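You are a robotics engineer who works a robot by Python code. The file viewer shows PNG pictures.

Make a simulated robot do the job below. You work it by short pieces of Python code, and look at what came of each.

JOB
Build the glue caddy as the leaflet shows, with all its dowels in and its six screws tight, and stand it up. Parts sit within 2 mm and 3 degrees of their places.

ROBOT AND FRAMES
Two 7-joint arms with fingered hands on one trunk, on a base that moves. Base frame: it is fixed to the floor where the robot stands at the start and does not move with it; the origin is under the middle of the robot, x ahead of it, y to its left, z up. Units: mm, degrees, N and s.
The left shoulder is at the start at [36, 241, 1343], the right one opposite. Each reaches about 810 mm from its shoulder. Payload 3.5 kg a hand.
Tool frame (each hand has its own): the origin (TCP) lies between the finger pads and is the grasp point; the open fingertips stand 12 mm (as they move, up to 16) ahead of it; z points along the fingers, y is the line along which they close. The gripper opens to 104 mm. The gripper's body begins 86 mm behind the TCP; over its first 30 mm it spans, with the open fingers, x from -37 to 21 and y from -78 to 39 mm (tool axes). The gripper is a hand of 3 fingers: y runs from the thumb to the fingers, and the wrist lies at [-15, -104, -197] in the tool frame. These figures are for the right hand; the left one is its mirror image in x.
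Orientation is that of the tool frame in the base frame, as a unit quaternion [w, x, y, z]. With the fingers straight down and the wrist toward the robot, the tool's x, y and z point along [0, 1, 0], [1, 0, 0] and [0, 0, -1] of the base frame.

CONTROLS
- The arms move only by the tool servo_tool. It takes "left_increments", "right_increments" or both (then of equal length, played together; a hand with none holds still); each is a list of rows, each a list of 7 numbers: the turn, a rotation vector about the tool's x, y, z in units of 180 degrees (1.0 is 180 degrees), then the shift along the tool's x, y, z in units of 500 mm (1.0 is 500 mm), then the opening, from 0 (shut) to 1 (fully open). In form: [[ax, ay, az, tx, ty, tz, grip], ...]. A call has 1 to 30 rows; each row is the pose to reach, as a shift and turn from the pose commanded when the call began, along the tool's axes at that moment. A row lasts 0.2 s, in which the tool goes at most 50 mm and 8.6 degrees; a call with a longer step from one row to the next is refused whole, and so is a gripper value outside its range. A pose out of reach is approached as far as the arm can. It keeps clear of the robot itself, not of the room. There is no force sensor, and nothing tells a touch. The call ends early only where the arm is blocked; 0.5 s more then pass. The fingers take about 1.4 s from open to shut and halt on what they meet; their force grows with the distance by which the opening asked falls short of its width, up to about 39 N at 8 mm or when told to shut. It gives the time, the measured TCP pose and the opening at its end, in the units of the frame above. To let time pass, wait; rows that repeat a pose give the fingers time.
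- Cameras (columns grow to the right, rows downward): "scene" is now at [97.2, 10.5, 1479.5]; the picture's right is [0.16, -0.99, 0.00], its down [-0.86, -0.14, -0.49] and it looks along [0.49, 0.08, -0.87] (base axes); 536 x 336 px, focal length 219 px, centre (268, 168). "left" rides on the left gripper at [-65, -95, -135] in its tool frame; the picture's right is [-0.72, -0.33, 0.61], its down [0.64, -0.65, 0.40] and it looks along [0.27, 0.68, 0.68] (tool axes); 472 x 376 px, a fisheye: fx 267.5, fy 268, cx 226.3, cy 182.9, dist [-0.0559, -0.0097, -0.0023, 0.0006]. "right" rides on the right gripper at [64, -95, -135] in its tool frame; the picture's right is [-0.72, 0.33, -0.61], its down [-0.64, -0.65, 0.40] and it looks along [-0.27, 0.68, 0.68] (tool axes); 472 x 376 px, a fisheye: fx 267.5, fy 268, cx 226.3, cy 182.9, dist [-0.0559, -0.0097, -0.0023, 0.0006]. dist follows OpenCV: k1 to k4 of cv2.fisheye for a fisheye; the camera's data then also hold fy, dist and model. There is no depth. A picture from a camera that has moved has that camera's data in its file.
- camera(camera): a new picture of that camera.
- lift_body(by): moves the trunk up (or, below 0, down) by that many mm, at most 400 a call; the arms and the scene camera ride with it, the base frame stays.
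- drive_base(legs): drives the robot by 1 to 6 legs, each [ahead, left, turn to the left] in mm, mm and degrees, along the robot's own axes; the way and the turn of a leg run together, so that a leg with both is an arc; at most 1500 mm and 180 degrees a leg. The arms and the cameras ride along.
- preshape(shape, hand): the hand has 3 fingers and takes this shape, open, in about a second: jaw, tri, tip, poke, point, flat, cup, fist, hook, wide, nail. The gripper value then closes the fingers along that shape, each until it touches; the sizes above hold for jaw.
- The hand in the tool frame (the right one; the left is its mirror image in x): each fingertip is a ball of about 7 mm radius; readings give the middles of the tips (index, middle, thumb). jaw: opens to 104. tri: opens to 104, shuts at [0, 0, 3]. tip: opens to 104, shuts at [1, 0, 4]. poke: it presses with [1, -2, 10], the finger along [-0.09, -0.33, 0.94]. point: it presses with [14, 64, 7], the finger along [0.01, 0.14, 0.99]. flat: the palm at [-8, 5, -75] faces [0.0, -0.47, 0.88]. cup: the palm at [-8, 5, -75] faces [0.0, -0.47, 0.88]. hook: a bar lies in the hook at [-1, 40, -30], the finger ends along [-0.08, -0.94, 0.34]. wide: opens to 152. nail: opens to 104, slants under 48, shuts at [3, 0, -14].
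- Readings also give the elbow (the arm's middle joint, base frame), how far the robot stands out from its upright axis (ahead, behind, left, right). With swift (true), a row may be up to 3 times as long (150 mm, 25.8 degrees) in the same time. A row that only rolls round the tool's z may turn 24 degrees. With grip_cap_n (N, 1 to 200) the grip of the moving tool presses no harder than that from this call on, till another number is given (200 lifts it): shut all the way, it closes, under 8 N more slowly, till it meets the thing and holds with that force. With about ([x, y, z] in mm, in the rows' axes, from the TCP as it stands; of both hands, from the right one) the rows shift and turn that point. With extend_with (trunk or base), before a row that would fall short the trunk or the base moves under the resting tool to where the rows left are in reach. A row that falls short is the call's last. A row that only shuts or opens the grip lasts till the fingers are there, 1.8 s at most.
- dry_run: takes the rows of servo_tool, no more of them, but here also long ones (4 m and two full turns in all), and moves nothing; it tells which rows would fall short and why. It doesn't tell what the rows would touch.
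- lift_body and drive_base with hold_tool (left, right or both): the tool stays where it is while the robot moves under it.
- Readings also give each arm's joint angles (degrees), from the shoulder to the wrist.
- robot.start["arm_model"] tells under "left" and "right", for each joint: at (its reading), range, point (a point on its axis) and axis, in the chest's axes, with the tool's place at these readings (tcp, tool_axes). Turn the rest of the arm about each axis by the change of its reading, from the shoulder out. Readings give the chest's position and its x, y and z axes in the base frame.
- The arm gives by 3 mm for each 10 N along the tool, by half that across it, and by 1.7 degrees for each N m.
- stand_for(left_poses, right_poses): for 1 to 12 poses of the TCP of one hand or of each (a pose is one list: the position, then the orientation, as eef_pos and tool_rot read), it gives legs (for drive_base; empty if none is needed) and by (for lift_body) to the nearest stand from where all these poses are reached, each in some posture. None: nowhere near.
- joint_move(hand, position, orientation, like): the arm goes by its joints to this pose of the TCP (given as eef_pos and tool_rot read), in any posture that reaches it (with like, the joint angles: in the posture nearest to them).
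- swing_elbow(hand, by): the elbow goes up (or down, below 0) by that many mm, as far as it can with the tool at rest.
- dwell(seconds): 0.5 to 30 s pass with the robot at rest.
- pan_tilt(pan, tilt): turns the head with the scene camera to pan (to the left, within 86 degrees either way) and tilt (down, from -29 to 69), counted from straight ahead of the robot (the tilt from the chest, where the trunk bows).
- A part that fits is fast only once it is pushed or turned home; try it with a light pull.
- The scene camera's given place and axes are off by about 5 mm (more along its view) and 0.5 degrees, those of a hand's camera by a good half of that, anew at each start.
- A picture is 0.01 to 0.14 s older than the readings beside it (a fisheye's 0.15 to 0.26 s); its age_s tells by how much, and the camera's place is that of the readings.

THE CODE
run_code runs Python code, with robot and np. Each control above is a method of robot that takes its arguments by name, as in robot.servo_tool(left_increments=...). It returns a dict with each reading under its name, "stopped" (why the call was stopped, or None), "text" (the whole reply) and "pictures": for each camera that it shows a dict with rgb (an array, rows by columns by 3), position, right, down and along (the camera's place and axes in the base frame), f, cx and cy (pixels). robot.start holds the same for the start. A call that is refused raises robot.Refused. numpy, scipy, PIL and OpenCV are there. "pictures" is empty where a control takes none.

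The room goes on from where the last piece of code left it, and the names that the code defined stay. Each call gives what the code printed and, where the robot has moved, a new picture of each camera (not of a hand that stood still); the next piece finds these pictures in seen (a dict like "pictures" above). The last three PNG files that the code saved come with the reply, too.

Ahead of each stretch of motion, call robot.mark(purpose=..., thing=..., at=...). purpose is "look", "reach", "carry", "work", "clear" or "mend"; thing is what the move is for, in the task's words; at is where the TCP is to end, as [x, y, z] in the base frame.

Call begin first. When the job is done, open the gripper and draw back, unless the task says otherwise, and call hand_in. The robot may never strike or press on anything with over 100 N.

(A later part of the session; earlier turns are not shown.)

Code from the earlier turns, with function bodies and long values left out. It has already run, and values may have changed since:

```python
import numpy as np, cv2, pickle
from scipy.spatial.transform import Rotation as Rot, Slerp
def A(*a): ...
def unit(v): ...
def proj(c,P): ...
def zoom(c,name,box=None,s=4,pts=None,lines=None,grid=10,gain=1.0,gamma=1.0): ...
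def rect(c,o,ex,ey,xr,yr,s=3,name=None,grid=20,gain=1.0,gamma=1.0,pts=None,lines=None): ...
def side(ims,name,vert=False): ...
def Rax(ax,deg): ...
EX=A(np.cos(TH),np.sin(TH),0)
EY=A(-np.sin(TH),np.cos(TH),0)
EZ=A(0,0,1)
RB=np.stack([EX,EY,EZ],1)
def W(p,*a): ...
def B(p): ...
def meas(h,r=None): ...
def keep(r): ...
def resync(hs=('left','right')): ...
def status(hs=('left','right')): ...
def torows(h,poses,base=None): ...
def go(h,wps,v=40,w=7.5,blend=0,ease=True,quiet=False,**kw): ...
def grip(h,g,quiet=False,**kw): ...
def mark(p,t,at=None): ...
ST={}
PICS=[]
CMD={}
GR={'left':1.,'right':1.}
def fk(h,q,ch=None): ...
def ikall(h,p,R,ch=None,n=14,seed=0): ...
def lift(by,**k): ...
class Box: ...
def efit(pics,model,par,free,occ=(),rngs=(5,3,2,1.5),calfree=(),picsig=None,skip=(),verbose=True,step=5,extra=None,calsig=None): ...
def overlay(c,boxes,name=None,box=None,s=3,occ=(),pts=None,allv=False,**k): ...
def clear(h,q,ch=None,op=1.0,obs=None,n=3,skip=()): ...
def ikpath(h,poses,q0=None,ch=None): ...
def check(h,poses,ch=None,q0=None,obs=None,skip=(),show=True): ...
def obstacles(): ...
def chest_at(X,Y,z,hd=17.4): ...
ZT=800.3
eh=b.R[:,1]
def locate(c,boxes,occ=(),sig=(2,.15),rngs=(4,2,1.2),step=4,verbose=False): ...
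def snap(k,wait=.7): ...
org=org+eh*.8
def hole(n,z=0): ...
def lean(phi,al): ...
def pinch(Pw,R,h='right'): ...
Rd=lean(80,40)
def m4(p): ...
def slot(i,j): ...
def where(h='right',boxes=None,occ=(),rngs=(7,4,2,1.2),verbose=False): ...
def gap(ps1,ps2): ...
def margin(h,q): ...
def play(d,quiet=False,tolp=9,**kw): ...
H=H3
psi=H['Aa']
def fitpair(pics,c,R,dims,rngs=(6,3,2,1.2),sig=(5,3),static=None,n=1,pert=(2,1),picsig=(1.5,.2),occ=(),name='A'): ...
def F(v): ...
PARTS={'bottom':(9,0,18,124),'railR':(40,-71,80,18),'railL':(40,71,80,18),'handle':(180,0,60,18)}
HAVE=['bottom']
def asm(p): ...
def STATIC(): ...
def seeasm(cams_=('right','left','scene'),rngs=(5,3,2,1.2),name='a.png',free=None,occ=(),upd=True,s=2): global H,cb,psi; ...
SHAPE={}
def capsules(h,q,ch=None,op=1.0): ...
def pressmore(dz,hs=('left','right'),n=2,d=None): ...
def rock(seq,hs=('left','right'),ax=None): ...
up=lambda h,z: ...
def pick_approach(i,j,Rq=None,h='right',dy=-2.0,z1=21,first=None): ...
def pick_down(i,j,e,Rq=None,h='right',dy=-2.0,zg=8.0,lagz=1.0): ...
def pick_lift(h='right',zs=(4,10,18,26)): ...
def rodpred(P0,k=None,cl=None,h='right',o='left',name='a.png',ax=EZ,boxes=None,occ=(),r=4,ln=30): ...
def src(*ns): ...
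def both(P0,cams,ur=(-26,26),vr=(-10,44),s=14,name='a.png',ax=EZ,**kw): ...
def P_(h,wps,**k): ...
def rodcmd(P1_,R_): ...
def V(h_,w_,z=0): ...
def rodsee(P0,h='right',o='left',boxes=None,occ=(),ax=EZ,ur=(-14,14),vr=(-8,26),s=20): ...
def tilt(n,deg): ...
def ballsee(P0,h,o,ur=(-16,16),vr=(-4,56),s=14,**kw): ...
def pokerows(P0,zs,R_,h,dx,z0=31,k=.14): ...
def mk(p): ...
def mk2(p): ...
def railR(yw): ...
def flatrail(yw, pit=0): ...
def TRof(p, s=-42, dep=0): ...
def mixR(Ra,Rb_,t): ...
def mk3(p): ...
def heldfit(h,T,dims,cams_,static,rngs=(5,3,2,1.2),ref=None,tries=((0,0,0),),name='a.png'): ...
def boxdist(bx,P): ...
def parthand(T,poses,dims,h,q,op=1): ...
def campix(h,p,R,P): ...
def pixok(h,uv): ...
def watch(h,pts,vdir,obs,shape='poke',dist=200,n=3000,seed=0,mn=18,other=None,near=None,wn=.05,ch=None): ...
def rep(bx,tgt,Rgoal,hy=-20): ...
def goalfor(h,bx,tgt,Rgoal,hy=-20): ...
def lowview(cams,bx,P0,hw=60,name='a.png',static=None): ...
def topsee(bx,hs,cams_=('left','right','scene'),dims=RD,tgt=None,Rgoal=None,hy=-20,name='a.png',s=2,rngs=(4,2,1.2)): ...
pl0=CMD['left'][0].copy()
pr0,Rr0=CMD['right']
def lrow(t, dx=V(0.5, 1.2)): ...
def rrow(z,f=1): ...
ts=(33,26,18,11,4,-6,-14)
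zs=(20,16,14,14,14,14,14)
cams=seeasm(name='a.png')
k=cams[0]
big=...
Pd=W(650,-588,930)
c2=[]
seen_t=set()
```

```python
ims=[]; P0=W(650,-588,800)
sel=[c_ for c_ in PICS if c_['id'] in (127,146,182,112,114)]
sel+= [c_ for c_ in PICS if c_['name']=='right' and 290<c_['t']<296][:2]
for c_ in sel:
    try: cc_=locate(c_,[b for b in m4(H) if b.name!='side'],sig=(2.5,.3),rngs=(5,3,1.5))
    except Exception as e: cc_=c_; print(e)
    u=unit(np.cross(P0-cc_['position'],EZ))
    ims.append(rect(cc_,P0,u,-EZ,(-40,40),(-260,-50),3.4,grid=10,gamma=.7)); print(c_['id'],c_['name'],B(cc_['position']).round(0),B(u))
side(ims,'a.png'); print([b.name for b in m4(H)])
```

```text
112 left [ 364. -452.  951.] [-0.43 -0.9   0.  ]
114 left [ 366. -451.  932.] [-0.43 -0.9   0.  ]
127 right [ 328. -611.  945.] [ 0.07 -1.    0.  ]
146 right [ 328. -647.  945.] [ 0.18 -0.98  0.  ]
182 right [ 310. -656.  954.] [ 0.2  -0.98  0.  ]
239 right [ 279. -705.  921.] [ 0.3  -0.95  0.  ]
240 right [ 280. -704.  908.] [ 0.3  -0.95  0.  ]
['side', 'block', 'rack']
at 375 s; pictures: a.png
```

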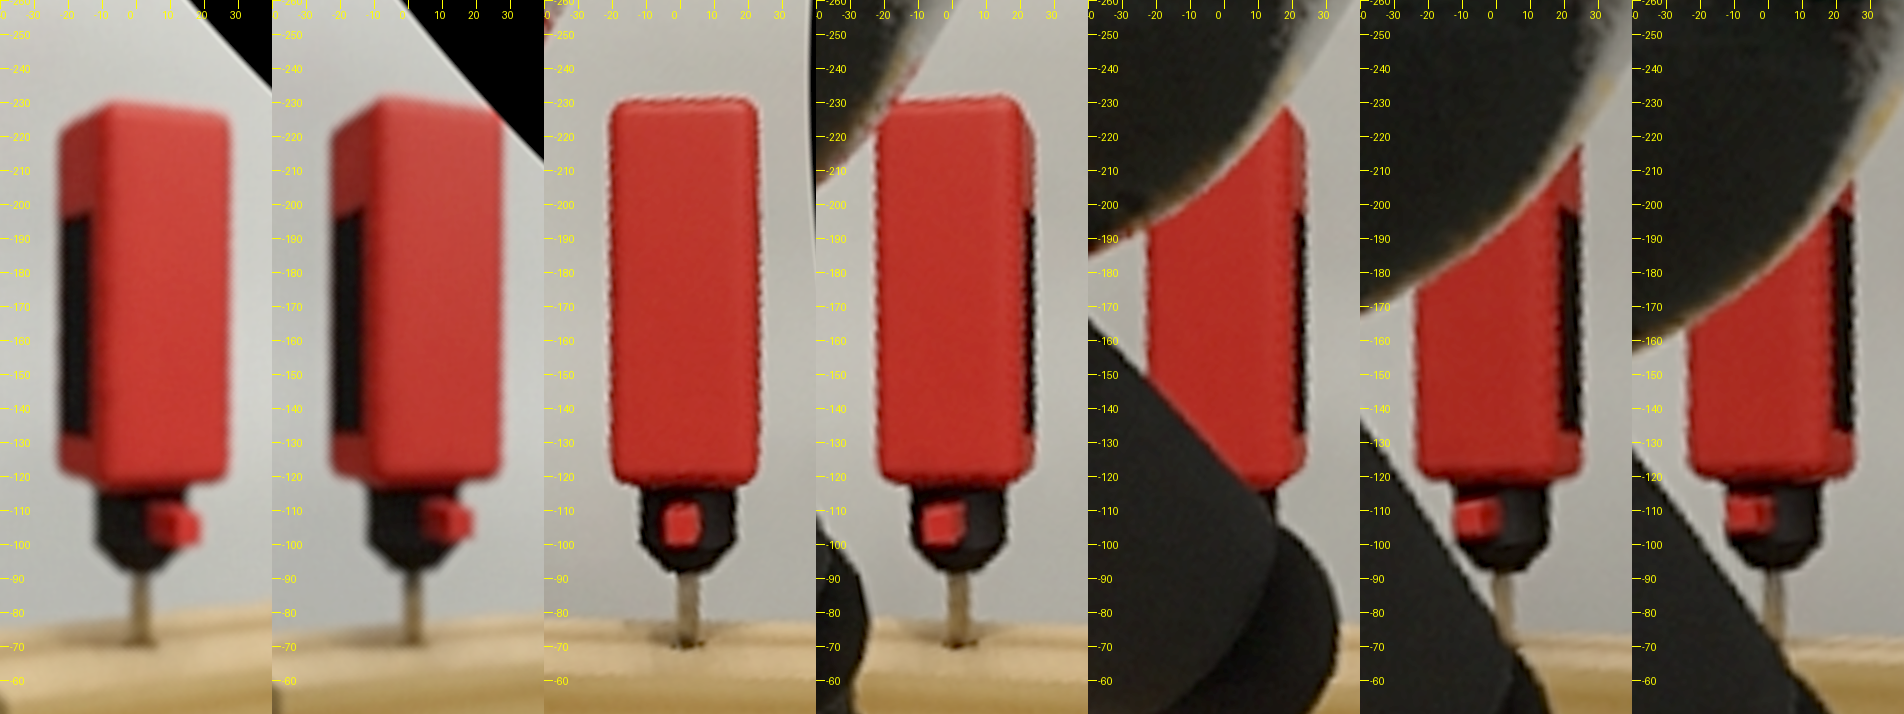

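```python
def bestq(h,p,R,ch,obs=None,n=10,op=.4,ref=None):
    sol=ikall(h,p,R,ch=ch,n=n); out=[]
    for m,q in sol:
        el=B(fk(h,q,ch)[2][3]); cl_=clear(h,q,ch,op,obs,n=4)[0] if obs else (99,)
        out.append((round(min(m,cl_[0]+15)),round(m),q.round(0),el.round(0),cl_))
    return sorted(out,key=lambda x:-x[0])
def drvR(al,rho,ax=None):
    ax=EX if ax is None else ax; ly=np.cross(EZ,ax); n=np.cos(np.radians(rho))*ly-np.sin(np.radians(rho))*EZ; s,c=np.sin(np.radians(al)),np.cos(np.radians(al))
    z=c*ax+s*n; x=s*ax-c*n; return np.stack([x,np.cross(z,x),z],1)
def tipped(Xf,Ya,have=('bottom','railR')):
    out=[Box('side',W(Xf+9,Ya,ZT+105),RB,(18,160,210))]
    for n in have:
        h_,w_,dh,dw=PARTS[n]; out.append(Box(n,W(Xf+143,Ya+w_,ZT+h_),RB,(250,dw,dh)))
    return out
Xf,Ya=505,-400
ob=obstacles()+tipped(Xf,Ya)
SHAPE['right']='jaw'
for Xb,Yb,zc in ((40,-420,1260),):
  ch=chest_at(Xb,Yb,zc,17.4)
  for al in (30,50,70):
    print('al',al,'rack',bestq('right',W(650,-590,965),lean(90,al),ch,[o for o in ob if o.name!='red'])[:1])
    for rho in (0,25,50):
        R=drvR(al,rho); print('   rho',rho,[ (b[:4],b[4]) for b in bestq('right',W(Xf-150,Ya-71,ZT+58),R,ch,ob)[:1]])
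SHAPE['right']=None
```

```text
al 30 rack [(43, 55, array([ 56.,  33., -45.,  78.,  76., -60., -76.]), array([ 311., -807., 1107.]), (28, 'thumb', 'yellow'))]
   rho 0 [((10, 20, array([   2.,   37.,  -68.,  124.,  -33.,  -52., -122.]), array([  87., -819., 1000.])), (-5, 'fing', 'table'))]
   rho 25 [((20, 20, array([  19.,   29.,  -86.,  124.,  -28.,  -86., -133.]), array([ 158., -784.,  989.])), (5, 'fing', 'table'))]
   rho 50 [((27, 27, array([-10.,   9., -58., 117., 127.,  86.,   3.]), array([  27., -681.,  963.])), (22, 'fing', 'table'))]
al 50 rack [(45, 52, array([ 40.,  34., -34.,  92.,  63., -46., -83.]), array([ 260., -815., 1058.]), (30, 'thumb', 'yellow'))]
   rho 0 [((10, 20, array([  19.,   49.,  -79.,  124.,  -18.,  -35., -128.]), array([ 148., -870., 1047.])), (-5, 'fing', 'table'))]
   rho 25 [((13, 13, array([  41.,   40., -100.,  131.,   -5.,  -74., -135.]), array([ 235., -831., 1053.])), (9, 'fing', 'table'))]
   rho 50 [((17, 17, array([-21.,  -5., -38., 127., -38., -81., 142.]), array([ -22., -618.,  981.])), (21, 'fing', 'block'))]
al 70 rack [(46, 49, array([ 39.,  43., -50.,  95.,  53., -15., -79.]), array([ 238., -849., 1071.]), (31, 'thumb', 'yellow'))]
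   rho 0 [((1, 25, array([  52.,   53., -108.,  119.,  -12.,  -16., -124.]), array([ 234., -885., 1112.])), (-14, 'palm', 'block'))]
   rho 25 [((14, 14, array([  78.,   38., -128.,  130.,   13.,  -49., -130.]), array([ 326., -830., 1164.])), (7, 'fing', 'block'))]
   rho 50 [((16, 16, array([  87.,   17., -129.,  128.,   41.,  -73., -130.]), array([ 382., -727., 1198.])), (17, 'fing', 'block'))]
at 375 s; pictures: none, as the robot has not moved
```

```python
def tipframe(th,Xf,Ya,yaw=0):
    """returns pivot and axes (eh',ew',up') of the assembly tipped by th (0 = side flat)"""
    Q=Rax(EZ,yaw); e_w=Q@EY; Rt=Rax(e_w,th); return W(Xf,Ya,ZT),Rt@(Q@-EX),e_w,Rt@EZ
def tipboxes(th,Xf,Ya,yaw=0,have=None):
    o,a,b,n=tipframe(th,Xf,Ya,yaw); Rc=np.stack([a,-b,n],1); out=[Box('side',o+a*105+n*9,Rc,(210,159.7,17.7))]
    for nm in (have or HAVE):
        h_,w_,dh,dw=PARTS[nm]; out.append(Box(nm,o+a*h_+b*w_+n*143,Rc,(dh-.35,dw-.35,249.7)))
    return out
def tiphand(th,Xf,Ya,gam,yaw=0,hg=193,wg=45,dev=0,dr=0):
    o,a,b,n=tipframe(th,Xf,Ya,yaw); z=-a*np.cos(np.radians(gam))-b*np.sin(np.radians(gam)); y=n
    R=np.stack([np.cross(y,z),y,z],1)@Rax((1,0,0),dev)
    return o+a*(hg-dr)+b*wg+n*9-R[:,2]*3,R
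print([B(x).round(2) for x in tipframe(90,450,-430)[1:]])
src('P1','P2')
Xf,Ya=449,-435
SHAPE['left']='jaw'
obT=[o for o in obstacles()]
for Xb,Yb,zc in ((-40,-430,1190),(-72,-421,1190),(-40,-430,1130)):
  ch=chest_at(Xb,Yb,zc,17.4); print(Xb,Yb,zc)
  for gam in (25,45,65):
    for dev in (0,18):
      p,R=tiphand(0,Xf,Ya,gam,dev=dev); b=bestq('left',p,R,ch,obT,n=8)
      if not b: print('  ',gam,dev,'none'); continue
      ps=[tiphand(t,Xf,Ya,gam,dev=dev*(1-t/90))+(.2,) for t in np.linspace(0,90,16)]
      rr=ikpath('left',ps,q0=b[0][2],ch=ch)
      print('  ',gam,dev,b[0][2],b[0][3],b[0][4],'path margin',round(min(margin('left',r[0]) for r in rr)),round(max(r[1] for r in rr)),rr[-1][0].round(0),'wrist',B(p+R@A(15,-104,-197)).round(0))
SHAPE['left']=None
```

```text
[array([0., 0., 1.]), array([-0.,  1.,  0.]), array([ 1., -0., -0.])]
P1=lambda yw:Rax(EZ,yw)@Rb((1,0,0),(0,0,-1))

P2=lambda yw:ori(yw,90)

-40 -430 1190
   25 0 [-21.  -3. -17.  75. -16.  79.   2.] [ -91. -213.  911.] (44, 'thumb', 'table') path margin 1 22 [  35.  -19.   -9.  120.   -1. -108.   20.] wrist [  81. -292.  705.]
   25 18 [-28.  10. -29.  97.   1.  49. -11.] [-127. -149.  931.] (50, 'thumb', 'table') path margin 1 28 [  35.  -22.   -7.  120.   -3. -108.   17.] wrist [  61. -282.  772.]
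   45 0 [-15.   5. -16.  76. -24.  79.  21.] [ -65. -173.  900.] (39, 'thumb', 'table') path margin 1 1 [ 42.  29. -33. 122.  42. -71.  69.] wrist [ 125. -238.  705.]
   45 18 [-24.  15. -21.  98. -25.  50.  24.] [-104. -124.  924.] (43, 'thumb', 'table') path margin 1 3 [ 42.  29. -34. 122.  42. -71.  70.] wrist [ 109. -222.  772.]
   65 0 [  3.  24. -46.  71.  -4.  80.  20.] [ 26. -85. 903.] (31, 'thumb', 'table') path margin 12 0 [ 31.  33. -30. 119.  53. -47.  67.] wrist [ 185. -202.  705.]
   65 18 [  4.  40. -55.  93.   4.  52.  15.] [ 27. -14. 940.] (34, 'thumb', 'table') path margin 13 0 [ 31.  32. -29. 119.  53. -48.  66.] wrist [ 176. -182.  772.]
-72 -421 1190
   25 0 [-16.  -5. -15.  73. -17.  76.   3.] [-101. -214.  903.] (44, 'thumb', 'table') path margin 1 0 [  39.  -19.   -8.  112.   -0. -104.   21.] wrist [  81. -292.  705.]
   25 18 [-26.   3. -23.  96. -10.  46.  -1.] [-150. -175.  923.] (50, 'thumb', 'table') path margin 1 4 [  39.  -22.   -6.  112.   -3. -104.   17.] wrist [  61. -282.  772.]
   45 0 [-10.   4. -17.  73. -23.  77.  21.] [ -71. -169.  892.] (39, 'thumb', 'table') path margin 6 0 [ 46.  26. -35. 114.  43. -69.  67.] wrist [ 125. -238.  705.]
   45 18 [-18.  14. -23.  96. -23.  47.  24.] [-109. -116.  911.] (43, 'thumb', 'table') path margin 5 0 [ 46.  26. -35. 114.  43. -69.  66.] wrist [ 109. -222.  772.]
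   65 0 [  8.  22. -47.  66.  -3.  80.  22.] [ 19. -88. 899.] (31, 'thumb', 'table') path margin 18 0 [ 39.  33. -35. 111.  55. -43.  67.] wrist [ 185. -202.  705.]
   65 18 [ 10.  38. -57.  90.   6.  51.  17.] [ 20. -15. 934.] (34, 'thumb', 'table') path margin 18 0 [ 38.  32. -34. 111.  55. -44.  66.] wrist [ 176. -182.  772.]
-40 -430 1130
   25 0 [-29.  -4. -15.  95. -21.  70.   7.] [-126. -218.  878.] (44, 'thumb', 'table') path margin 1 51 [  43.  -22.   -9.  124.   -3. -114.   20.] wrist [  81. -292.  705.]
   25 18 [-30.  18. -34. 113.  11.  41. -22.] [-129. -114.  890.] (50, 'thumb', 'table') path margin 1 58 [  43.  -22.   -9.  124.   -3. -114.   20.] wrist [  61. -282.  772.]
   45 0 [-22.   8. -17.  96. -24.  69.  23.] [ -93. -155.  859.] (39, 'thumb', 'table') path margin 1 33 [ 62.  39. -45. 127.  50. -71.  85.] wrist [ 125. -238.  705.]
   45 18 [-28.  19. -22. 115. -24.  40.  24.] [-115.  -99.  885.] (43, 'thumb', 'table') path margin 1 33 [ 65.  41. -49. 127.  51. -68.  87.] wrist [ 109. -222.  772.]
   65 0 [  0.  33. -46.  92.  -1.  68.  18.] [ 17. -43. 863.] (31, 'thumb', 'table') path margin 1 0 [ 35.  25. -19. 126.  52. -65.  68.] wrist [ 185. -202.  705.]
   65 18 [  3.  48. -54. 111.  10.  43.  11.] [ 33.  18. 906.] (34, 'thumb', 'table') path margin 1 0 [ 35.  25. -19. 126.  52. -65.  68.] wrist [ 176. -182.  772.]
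at 375 s; pictures: none, as the robot has not moved
```

```python
print(B(org),psi)
Xf,Ya,yawT=449,-428,4.0
Q=Rax(EZ,yawT-psi); o2=W(Xf,Ya,org[2]); p0,R0=CMD['right']
pr1=o2+Q@(p0+EZ*1.0-org); Rr1=Q@R0
psr=P_('right',[(pr1,Rr1,0)],v=9)
pl,Rl=CMD['left']
pL,RL=tiphand(0,Xf,Ya,68,yawT,dev=10)
psl=P_('left',[(pl+V(40,50,20),Rl,1),(W(235,-300,1010),mixR(Rl,RL,.45),1)],blend=30,v=32)
print(len(psr),len(psl),np.degrees(Rot.from_matrix(RL@Rl.T).magnitude()))
psr=[(p0,R0,0)]*3+psr
n=max(len(psr),len(psl)); psr+= [psr[-1]]*(n-len(psr)); psl+=[psl[-1]]*(n-len(psl))
check('left',psl,obs=obstacles()+STATIC()); print(gap(psl,psr),[round(margin('left',r[0])) for r in ikpath('left',psl)])
check('right',psr,obs=obstacles())
for hh,ps in (('left',psl),('right',psr)): print(robot.dry_run(**{hh+'_increments':torows(hh,ps)})['text'][:30])
```

```text
[ 505.6  -439.64  818.3 ] 2.900519583751852
9 14 62.03005504302401
left ik err 0.1 0.1 q end [ 11.  70. -64. 124.  51.  21.  -7.] elbow [   0.   91. 1212.] [(47, 'thumb', 'bottom'), (48, 'thumb', 'railR'), (62, 'fing', 'bottom'), (62, 'fing', 'railR')]
(118, 0, 'thumb', 'palm') [30, 34, 38, 37, 31, 26, 22, 19, 17, 16, 17, 18, 19, 20]
right ik err 0.1 0.0 q end [ 32.  39. -58.  85. 119. -15.  -3.] elbow [  97. -836. 1126.] [(105, 'fing', 'block'), (105, 'palm', 'block'), (108, 'thumb', 'block'), (109, 'fing', 'red')]
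every row is in reach
left fin
every row is in reach
right fi
at 375 s; pictures: scene
```

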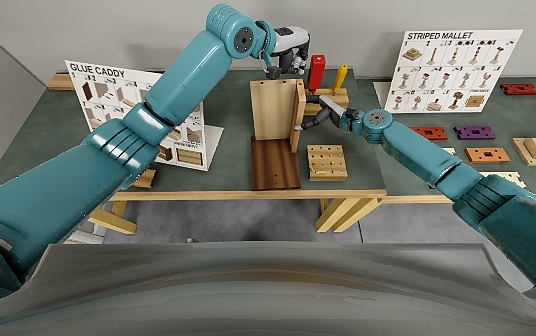

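```python
mark('carry','caddy',pr1)
play({'left':psl,'right':psr},quiet=True)
cN=o2+Q@(W(H['AX'],H['AY'],org[2])-org); H.update(AX=B(cN)[0],AY=B(cN)[1],Aa=yawT)
cams=seeasm(free=dict(AX=5,AY=5,Aa=3),rngs=(7,4,2,1.2),s=1.6); print(B(org),psi,'right lag',F(meas('right')[0]-CMD['right'][0]))
```

```text
AX=347.41(0.37) AY=-434.77(0.20) Aa=2.22(0.10)
resid [(315, 341, 0.18), (316, 327, 0.26), (317, 222, 0.13)]
[ 452.33 -430.7   818.3 ] 2.2234696952300825 right lag [-3.01 -2.74 -0.34]
at 378 s; pictures: scene, right, left, a.png
```

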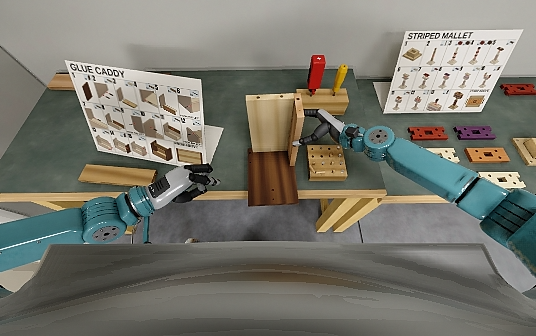

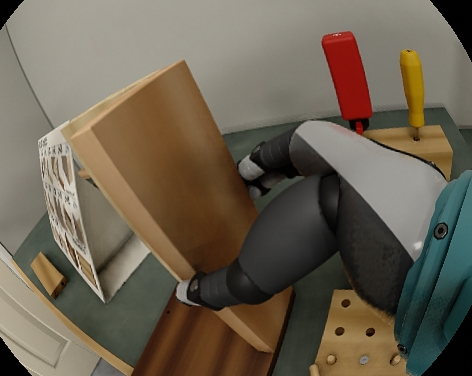

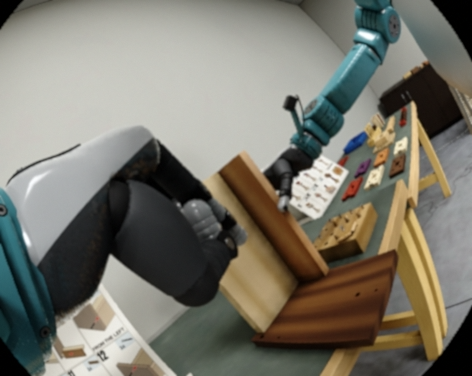

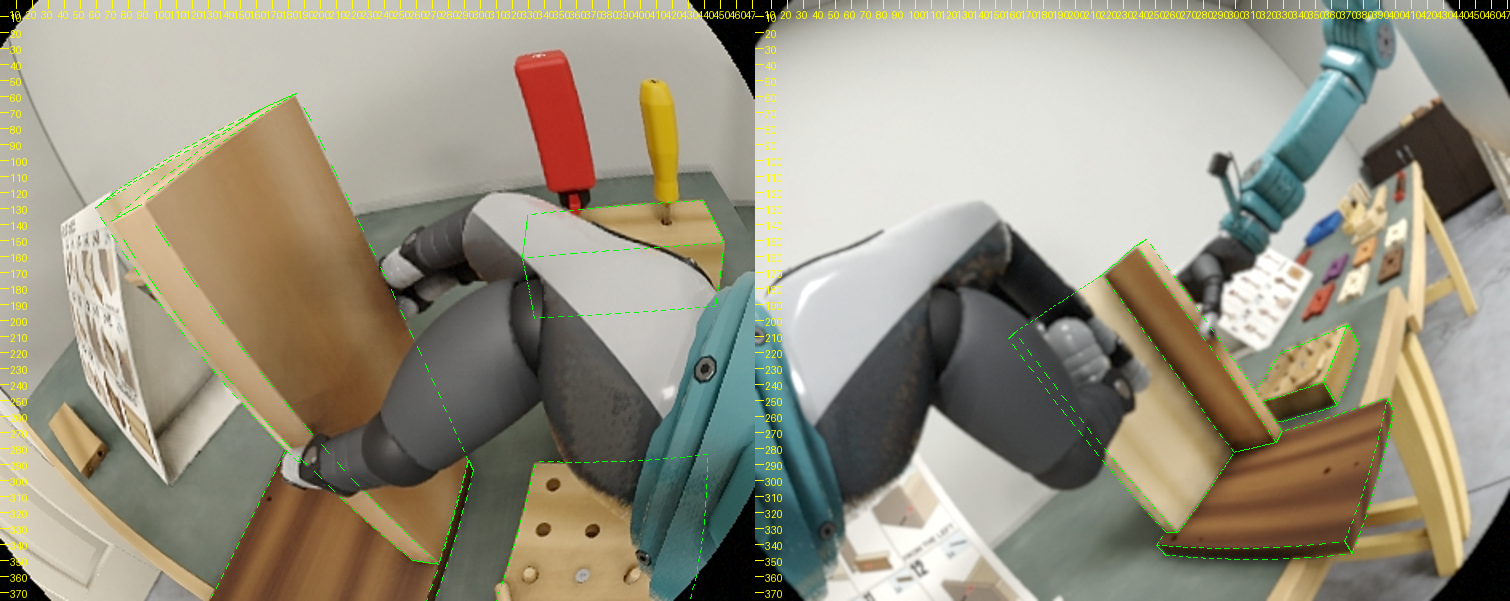

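```python
def railcheck(n='railR',cams_=('right','left','scene')):
    b=[x for x in asm(H) if x.name==n][0]; st_=[x for x in STATIC() if x.name!=n]
    bx,cams=fitpair([snap(k_) for k_ in cams_],b.c,b.R,2*b.h,static=st_,rngs=(4,2,1.2),sig=(2,2))
    print(n,'offset',F(bx.c-b.c),'turn',F(np.degrees(Rot.from_matrix(bx.R@b.R.T).as_rotvec()))); return bx
railcheck()
p0,R0=CMD['right']; Q=Rax(EZ,1.5)
go('right',[(p0+W(0,6,0)-W(0,0,0)+V(1,0),Q@R0,0),(p0+V(0,4.5),Q@R0,0)],v=3,quiet=True)
H.update(AY=H['AY']+4,Aa=H['Aa']+1)
cams=seeasm(free=dict(AX=5,AY=5,Aa=3),rngs=(7,4,2,1.2),s=1.6); print(B(org),psi,'right lag',F(meas('right')[0]-CMD['right'][0])); railcheck()
```

```text
score [  0.74 961.  ]
railR offset [-0.06 -0.04 -0.75] turn [-0.09 -0.04  1.17]
AX=344.57(0.37) AY=-431.82(0.20) Aa=3.64(0.09)
resid [(321, 334, 0.22), (322, 313, 0.22), (323, 224, 0.12)]
[ 449.36 -425.15  818.3 ] 3.641373753394216 right lag [-0.03 -1.52  0.06]
score [  0.76 939.  ]
railR offset [ 0.13 -0.09 -0.85] turn [-0.08 -0.07  1.18]
at 379 s; pictures: scene, right, a.png
```

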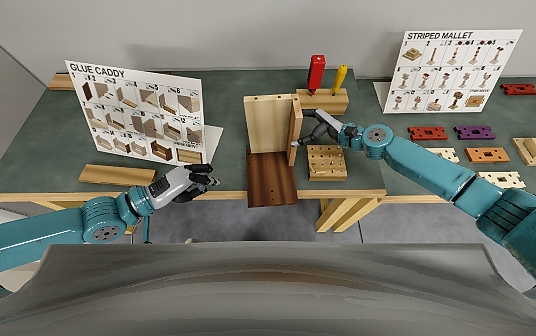

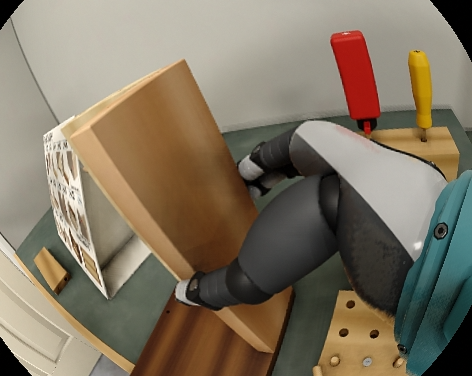

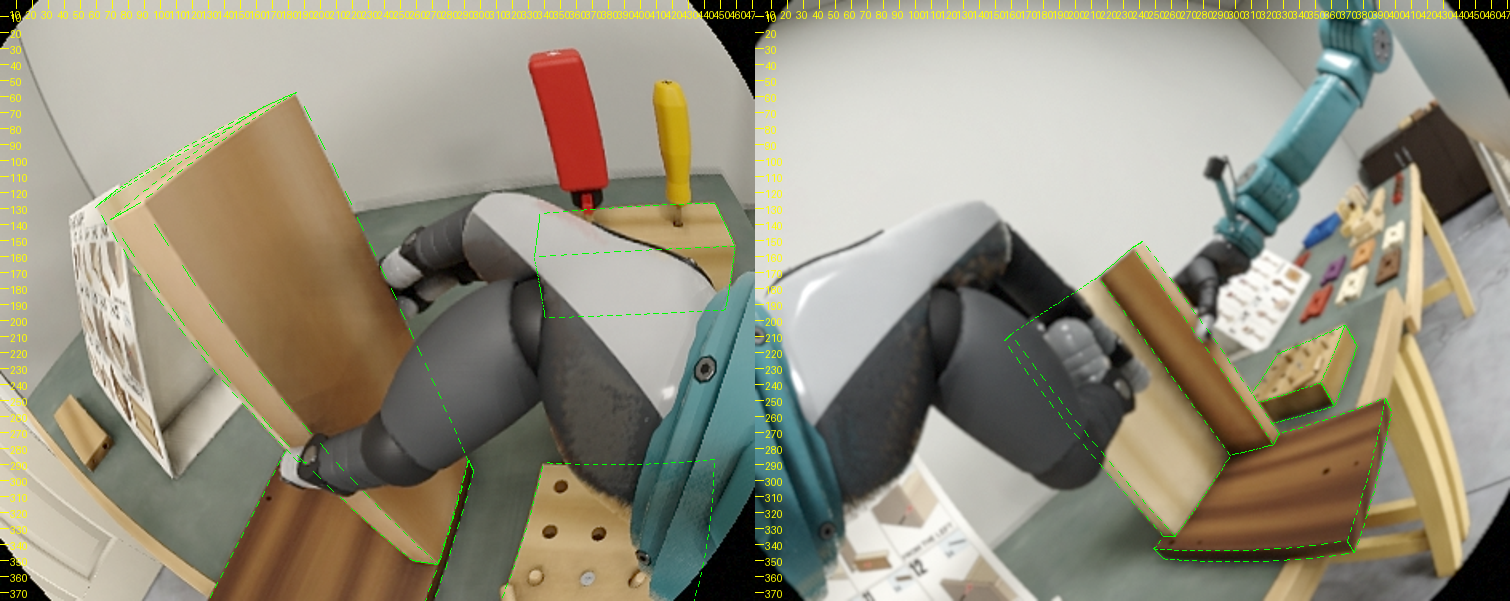

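```python
mark('mend','rail',CMD['right'][0])
p0,R0=CMD['right']; Q=Rax(EZ,-1.9); c=hole('rR')
go('right',[(c+Q@(p0-c)+V(0,-.5),Q@R0,0)],v=3,w=1,quiet=True)
cams=seeasm(free=dict(AX=5,AY=5,Aa=3),rngs=(4,2,1.2),s=1.6); print(B(org),psi,'right lag',F(meas('right')[0]-CMD['right'][0])); railcheck()
```

```text
AX=345.23(0.37) AY=-431.40(0.20) Aa=3.15(0.10)
resid [(327, 336, 0.2), (328, 310, 0.19), (329, 222, 0.11)]
[ 450.07 -425.62  818.3 ] 3.1543729492738186 right lag [ 0.11 -1.36  0.16]
score [  0.73 946.  ]
railR offset [-0.    0.18 -0.65] turn [-0.02 -0.1   1.18]
at 380 s; pictures: scene, a.png
```

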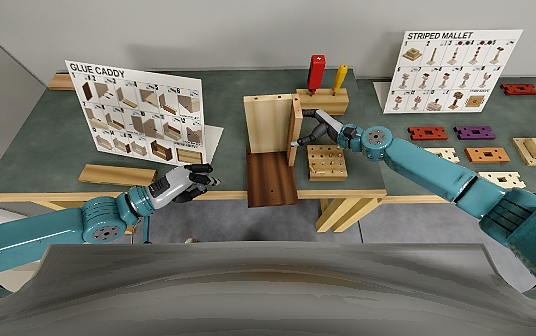

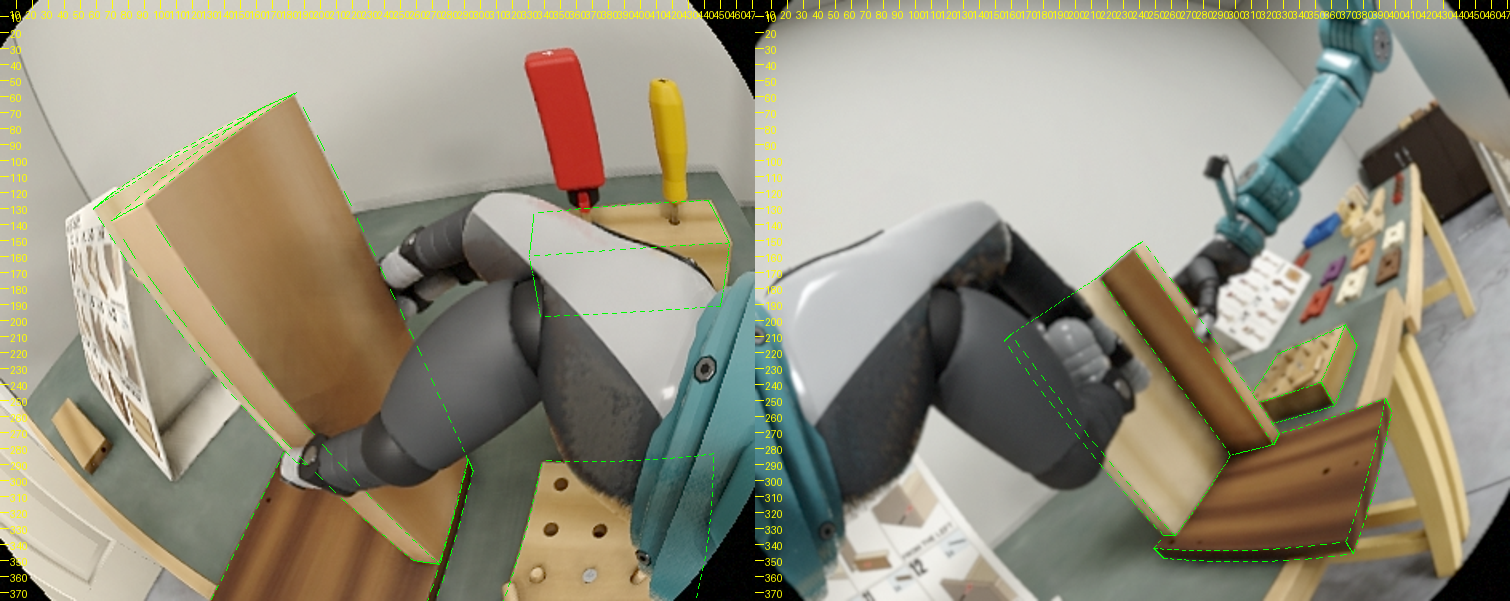

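```python
p0,R0=CMD['right']
pw=pinch(slot(3,1)+EZ*(60+112),Rd)
mark('clear','rail',pw)
grip('right',1.,quiet=True)
wps=[(p0-R0[:,2]*34,R0,1),(pw,Rd,.5)]
ps=P_('right',wps,blend=20); check('right',ps,obs=obstacles()+asm(H)); print([clear('right',r[0],None,p_[2],asm(H),n=4)[0][0] for r,p_ in zip(ikpath('right',ps),ps)])
print(robot.dry_run(right_increments=torows('right',ps))['text'][:30],len(ps))
```

```text
right ik err 0.0 0.0 q end [ 57.  55. -78. 111.  41. -32. -24.] elbow [ 123. -898. 1228.] [(14, 'thumb', 'railR'), (19, 'fing', 'railR'), (37, 'fing', 'bottom'), (51, 'palm', 'railR')]
[14, 31, 34, 33, 32, 30, 27, 25, 23, 22, 20, 20, 19, 19, 20, 21, 23, 26, 27, 28]
every row is in reach
right fi 20
at 385 s; pictures: scene, right
```

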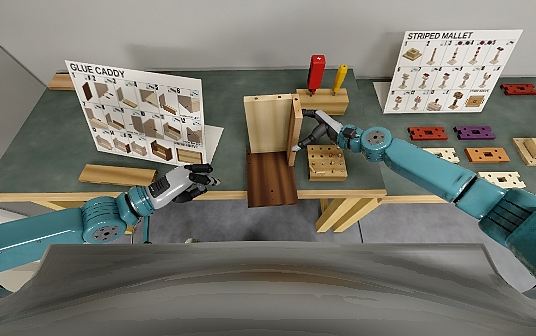

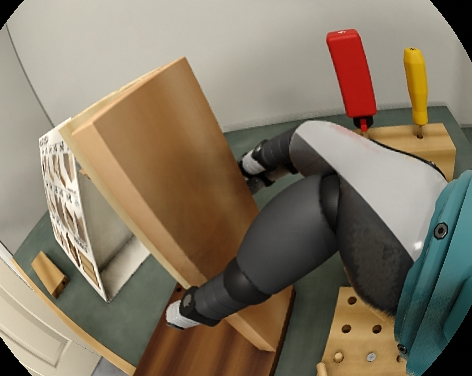

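```python
play({'right':ps},quiet=True)
keep(robot.preshape(shape='tip',hand='right')); GR['right']=1.
keep(robot.preshape(shape='jaw',hand='left')); GR['left']=1.
mark('reach','side panel',tiphand(0,Xf,Ya,68,yawT)[0])
lift(-110); resync()
cams=seeasm(free=dict(AX=3,AY=3,Aa=2),rngs=(4,2,1.2),s=1.6); print(B(org),psi); railcheck(); status()
```

```text
left bench [ 234.49 -301.1   899.7 ] off [0. 0. 0.] ang [0. 0. 0.] open 98.3 q [-6.1, 67.3, -43.4, 126.8, 33.8, 17.0, 4.5] elbow [ -15.   87. 1088.]
right bench [ 431.91 -605.78  901.  ] off [0. 0. 0.] ang [0. 0. 0.] open 91.9 q [47.4, 55.6, -63.6, 116.5, 40.0, -37.8, -29.0] elbow [ 119. -900. 1090.]
t 395.2 robot bench [ -71.98 -420.62] head 17.0 chest z 1228.1 stopped None
AX=345.37(0.20) AY=-431.77(0.15) Aa=3.63(0.08)
resid [(333, 466, 0.12), (334, 239, 0.19), (335, 274, 0.14)]
[ 450.16 -425.12  818.3 ] 3.629118158132727
score [   0.81 1025.  ]
railR offset [ 0.1   0.11 -0.01] turn [0.04 0.03 0.29]
left bench [ 234.49 -301.1   899.7 ] off [0. 0. 0.] ang [0. 0. 0.] open 98.3 q [-6.1, 67.3, -43.4, 126.8, 33.8, 17.0, 4.5] elbow [ -15.   87. 1088.]
right bench [ 431.91 -605.78  901.  ] off [0. 0. 0.] ang [0. 0. 0.] open 91.9 q [47.4, 55.6, -63.6, 116.5, 40.0, -37.8, -29.0] elbow [ 119. -900. 1090.]
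t 395.2 robot bench [ -71.98 -420.62] head 17.0 chest z 1228.1 stopped None
at 398 s; pictures: scene, right, left, a.png
```

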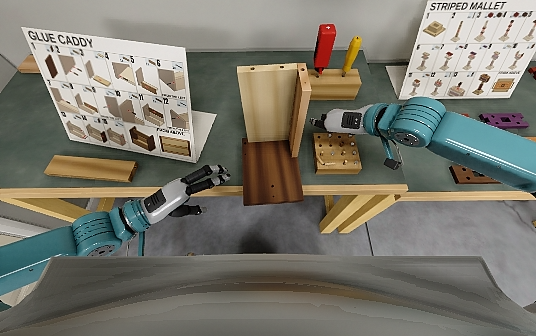

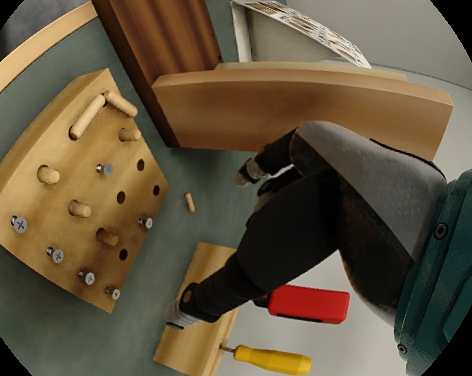

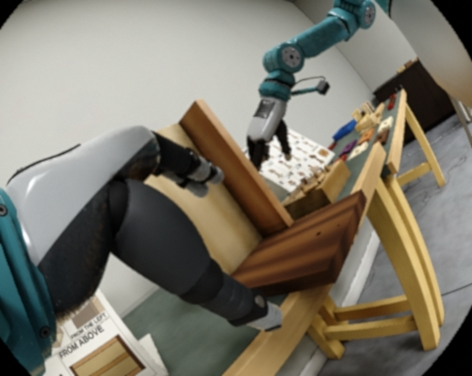

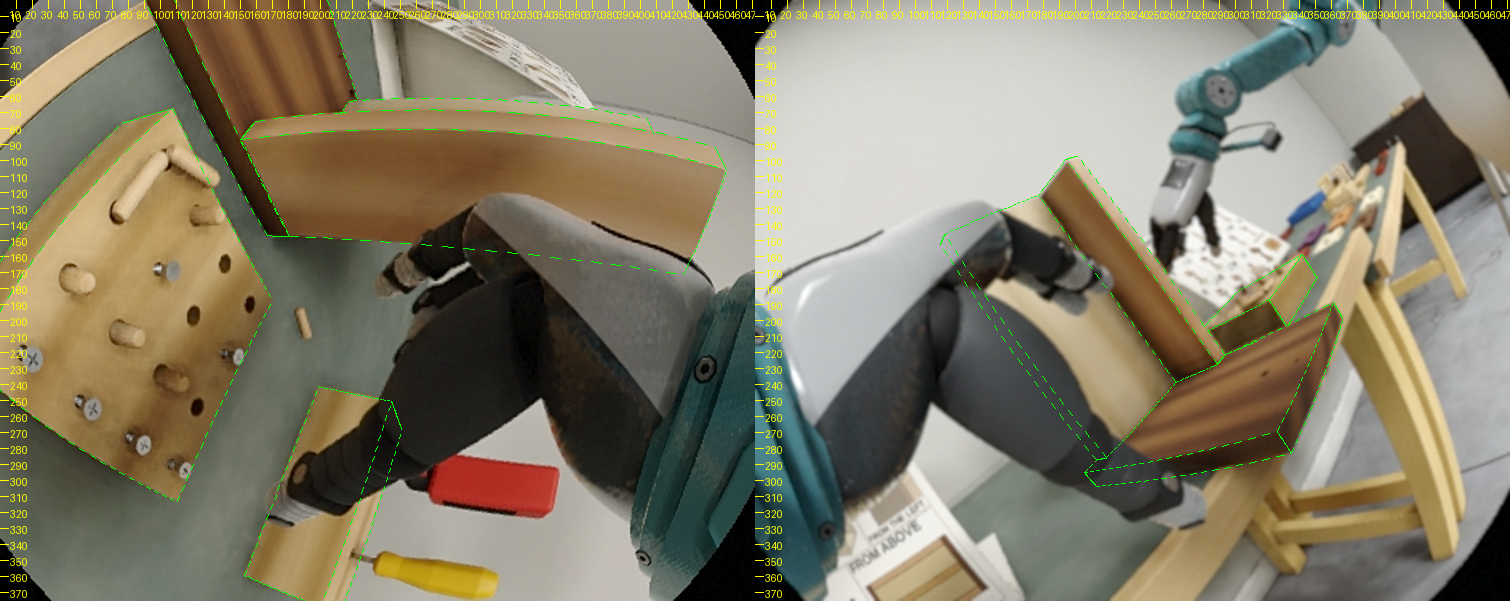

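```python
Xf,Ya,yawT=B(org)[0],B(org)[1],psi
GAM,DEV,HG,WG=68,5,191,45
th_=lambda t,dr=0:tiphand(t,Xf,Ya,GAM,yawT,hg=HG,wg=WG,dev=DEV,dr=dr)
pL,RL=th_(0)
wps=[(pL-RL[:,2]*75+EZ*4,RL,.5),(pL-RL[:,2]*42,RL,.5)]
psl=P_('left',wps,blend=20,v=25); check('left',psl,obs=obstacles()+STATIC())
arcs=[th_(t)+(.18,) for t in np.linspace(0,90,19)]
rr=ikpath('left',psl+[(pL,RL,.5)]+arcs); print([round(margin('left',r[0])) for r in rr],max(r[1] for r in rr))
print([clear('left',r[0],None,.18,obstacles(),n=4)[0] for r in rr[len(psl)+1::3]])
print([r[0].round(0) for r in rr[len(psl)+1::6]])
qr=A(ST['r']['right_joint angles'])
print([min(boxdist(b,a_+np.linspace(0,1,8)[:,None]*(b_-a_)).min()-r_ for b in tipboxes(t,Xf,Ya,yawT) for n_,a_,b_,r_ in capsules('right',qr,None,.3)).round() for t in range(0,91,15)])
print(robot.dry_run(left_increments=torows('left',psl+[(pL,RL,.5)]+arcs))['text'][:300])
```

```text
left ik err 0.1 0.0 q end [ 12.  29. -62.  61.  10.  83.  14.] elbow [ 32. -59. 953.] [(19, 'thumb', 'side'), (34, 'fing', 'side'), (50, 'thumb', 'table'), (51, 'palm', 'table')]
[21, 30, 39, 49, 47, 35, 31, 32, 32, 34, 34, 42, 50, 57, 53, 47, 42, 37, 33, 30, 28, 27, 26, 26, 28, 30, 32, 36, 40] 0.0744178959134168
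[(31, 'thumb', 'table'), (46, 'palm', 'table'), (69, 'wrist', 'table'), (96, 'wrist', 'table'), (99, 'palm', 'leaf'), (65, 'palm', 'leaf'), (24, 'palm', 'leaf')]
[array([ 15.,  23., -63.,  57.,   9.,  81.,  14.]), array([  9.,  41., -56., 102.,  28.,  38.,  26.]), array([ 12.,  41., -39., 118.,  52.,  -4.,  36.]), array([ 32.,  32., -33., 104.,  66., -38.,  54.])]
[np.float64(34.0), np.float64(34.0), np.float64(37.0), np.float64(47.0), np.float64(35.0), np.float64(34.0), np.float64(47.0)]
every row is in reach
left fingertips at the last pose, as now bent (base frame): [[605.0, -210.0, 995.0], [604.0, -205.0, 979.0], [492.0, -241.0, 994.0]]
at 400 s; pictures: scene
```

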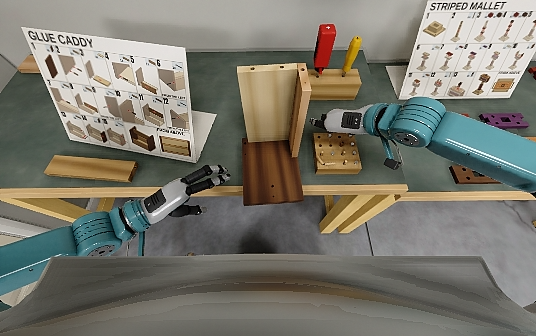

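```python
GAM=63
pL,RL=th_(0)
wps=[(pL-RL[:,2]*80+EZ*4,RL,.5),(pL-RL[:,2]*46,RL,.5)]
psl=P_('left',wps,blend=20,v=25); check('left',psl,obs=obstacles()+STATIC())
arcs=[th_(t)+(.18,) for t in np.linspace(0,90,19)]
rr=ikpath('left',psl+[(pL,RL,.5)]+arcs); print(min(margin('left',r[0]) for r in rr),clear('left',rr[-1][0],None,.18,obstacles(),n=4)[:2])
play({'left':psl,'right':[(*CMD['right'],.13)]*len(psl)},quiet=True,grip_cap_n=200)
k,p,R=where('left'); o,a,b,n=tipframe(0,Xf,Ya,yawT)
print('tcp (h,w,z)',A([(p-o)@v for v in (a,b,n)]),'vis-cmd',F(p-CMD['left'][0]),[A([(p+R@t-o)@v for v in (a,b,n)]).round(1) for t in A(ST['r']['left_fingertips'])])
overlay(k,STATIC(),'a.png',s=2,gamma=.7)
```

```text
left ik err 0.1 0.0 q end [  8.  29. -59.  65.  12.  81.  10.] elbow [ 14. -57. 951.] [(22, 'thumb', 'side'), (37, 'fing', 'side'), (57, 'thumb', 'table'), (63, 'palm', 'side')]
20.79191738389352 [(28, 'palm', 'leaf'), (41, 'fing', 'leaf')]
tcp (h,w,z) [214.26  88.22  15.49] vis-cmd [ 1.1  -0.27  2.22] [array([217.2,  79.6,  48.7]), array([201.8,  87.8,  48. ]), array([214.3,  88. , -19.1])]
at 404 s; pictures: scene, right, left, a.png
```

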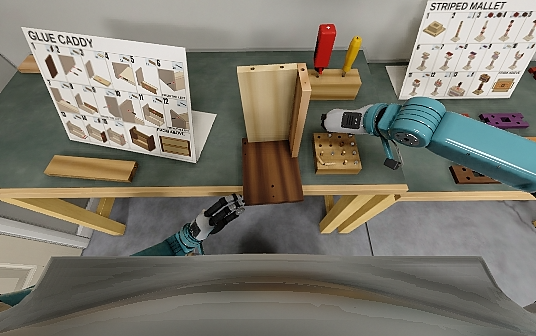

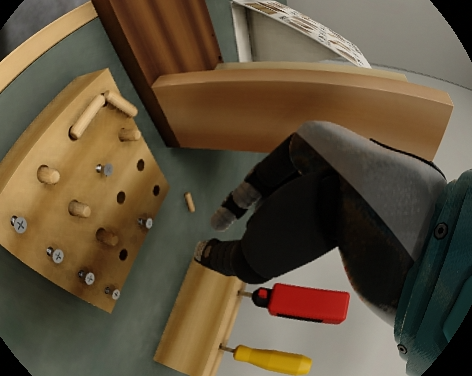

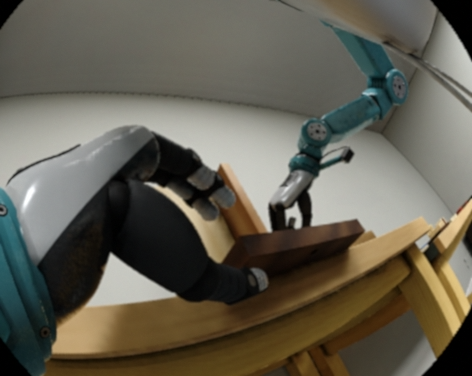

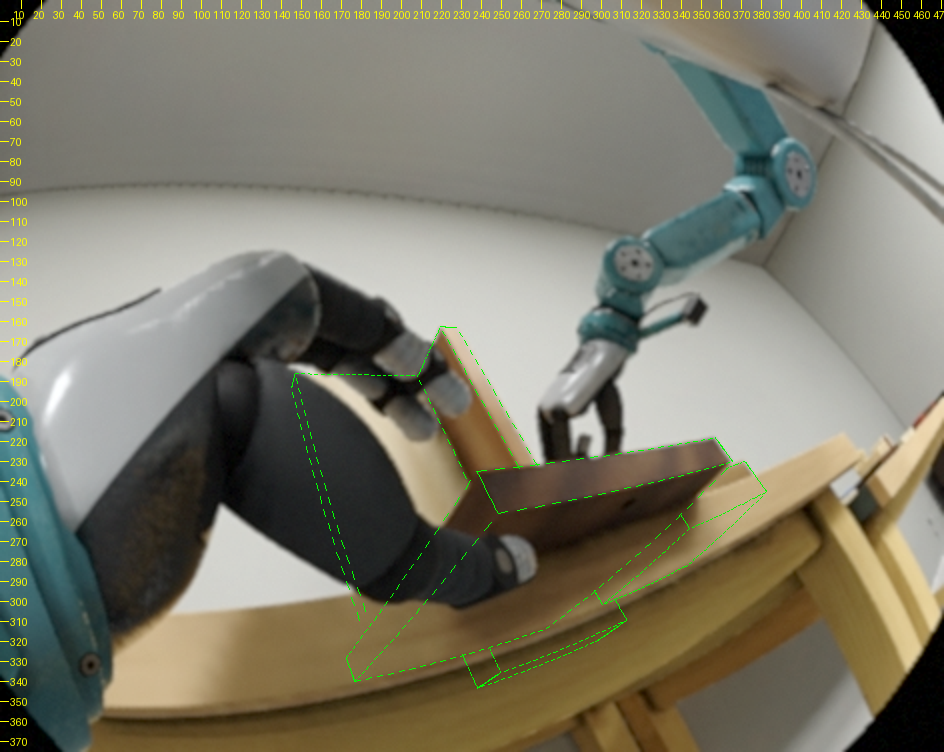

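```python
go('left',[(pL-EZ*1.2-eh*.5,RL,.36)],v=14,quiet=True)
grip('left',0,grip_cap_n=200)
k,p,R=where('left')
print('tcp (h,w,z)',A([(p-o)@v for v in (a,b,n)]),'vis-cmd',F(p-CMD['left'][0]),[A([(p+R@t-o)@v for v in (a,b,n)]).round(1) for t in A(ST['r']['left_fingertips'])])
cams=seeasm(cams_=('right','scene'),free=dict(AX=3,AY=3,Aa=2),rngs=(3,2,1.2),name=None); print(B(org),psi)
overlay(k,STATIC(),'a.png',s=2,gamma=.7)
```

```text
left bench [ 256.46 -388.15  808.7 ] off [0.79 1.55 0.34] ang [-0.35 -0.06  0.17] open 12.1 q [11.4, 22.3, -59.1, 58.2, 10.0, 80.0, 10.8] elbow [ 34. -94. 940.]
t 407.4 robot bench [ -71.88 -420.65] head 17.0 chest z 1228.0 stopped None
tcp (h,w,z) [191.84  49.1    9.72] vis-cmd [-0.02  1.44  1.66] [array([194.7,  42.3,  22.4]), array([180.1,  49.8,  23.8]), array([191.2,  48.4,  -3.2])]
AX=345.45(0.25) AY=-431.78(0.16) Aa=3.61(0.09)
resid [(341, 482, 0.13), (342, 274, 0.13)]
[ 450.24 -425.17  818.3 ] 3.6097149860029214
at 407 s; pictures: scene, left, a.png
```

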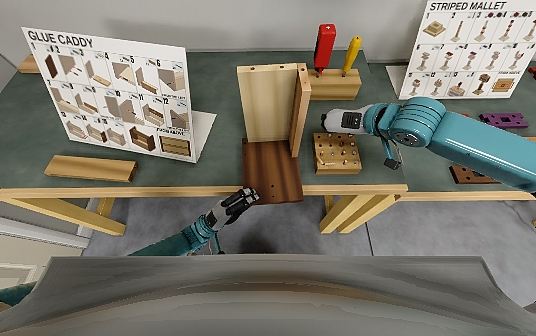

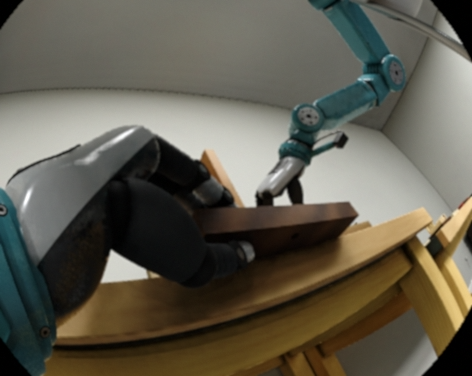

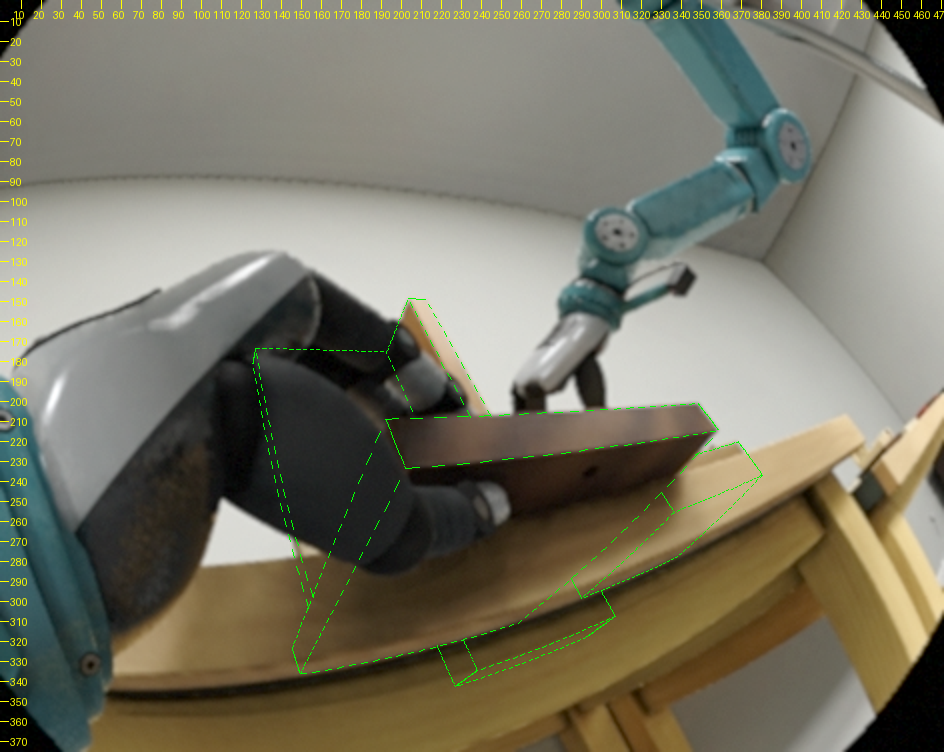

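```python
TIP=dict(p=CMD['left'][0]+V(0,1.2,1.2),R=CMD['left'][1].copy(),o=o.copy(),ax=b.copy())
def tiprow(t,dr=0,off=None):
    Q=Rax(TIP['ax'],t); v=Q@(TIP['p']-TIP['o']); rad=unit(v-TIP['ax']*(v@TIP['ax']))
    return (TIP['o']+v-rad*dr+(0 if off is None else off),Q@TIP['R'],0)
mark('work','caddy',tiprow(90)[0])
play({'left':[tiprow(t,np.interp(t,(30,55),(0,1))) for t in (1.5,4.5,9,15,21,27,33,39,45,50,53.5,55)]},quiet=True)
TP=dict(H,th=55,Xf=Xf,Ya=Ya,yw=yawT)
def mT(p): return tipboxes(p['th'],p['Xf'],p['Ya'],p['yw'])+m4(p)[1:]
def seetip(cams_=('right','left','scene'),rngs=(7,4,2,1.2),free=None,name='a.png',s=1.6,occ=()):
    global TP
    TP,_,cams=efit([snap(k_) for k_ in cams_],mT,TP,free or dict(th=4,Xf=5,Ya=5,yw=3),rngs=rngs,picsig=(1.5,.2),step=4,occ=occ)
    if name: side([overlay(c_,mT(TP),None,s=s,gamma=.7) for c_ in cams if c_['name']!='scene'],name)
    return cams
cams=seetip(); print('lag',B(meas('left')[0]-CMD['left'][0]),ST['r']['left_opening'])
```

```text
th=55.06(0.08) Xf=448.08(0.28) Ya=-424.52(0.24) yw=3.74(0.09)
resid [(343, 388, 0.13), (344, 232, 0.13), (345, 253, 0.16)]
lag [-1.19  0.29  1.27] 10.8
at 410 s; pictures: scene, left, a.png
```

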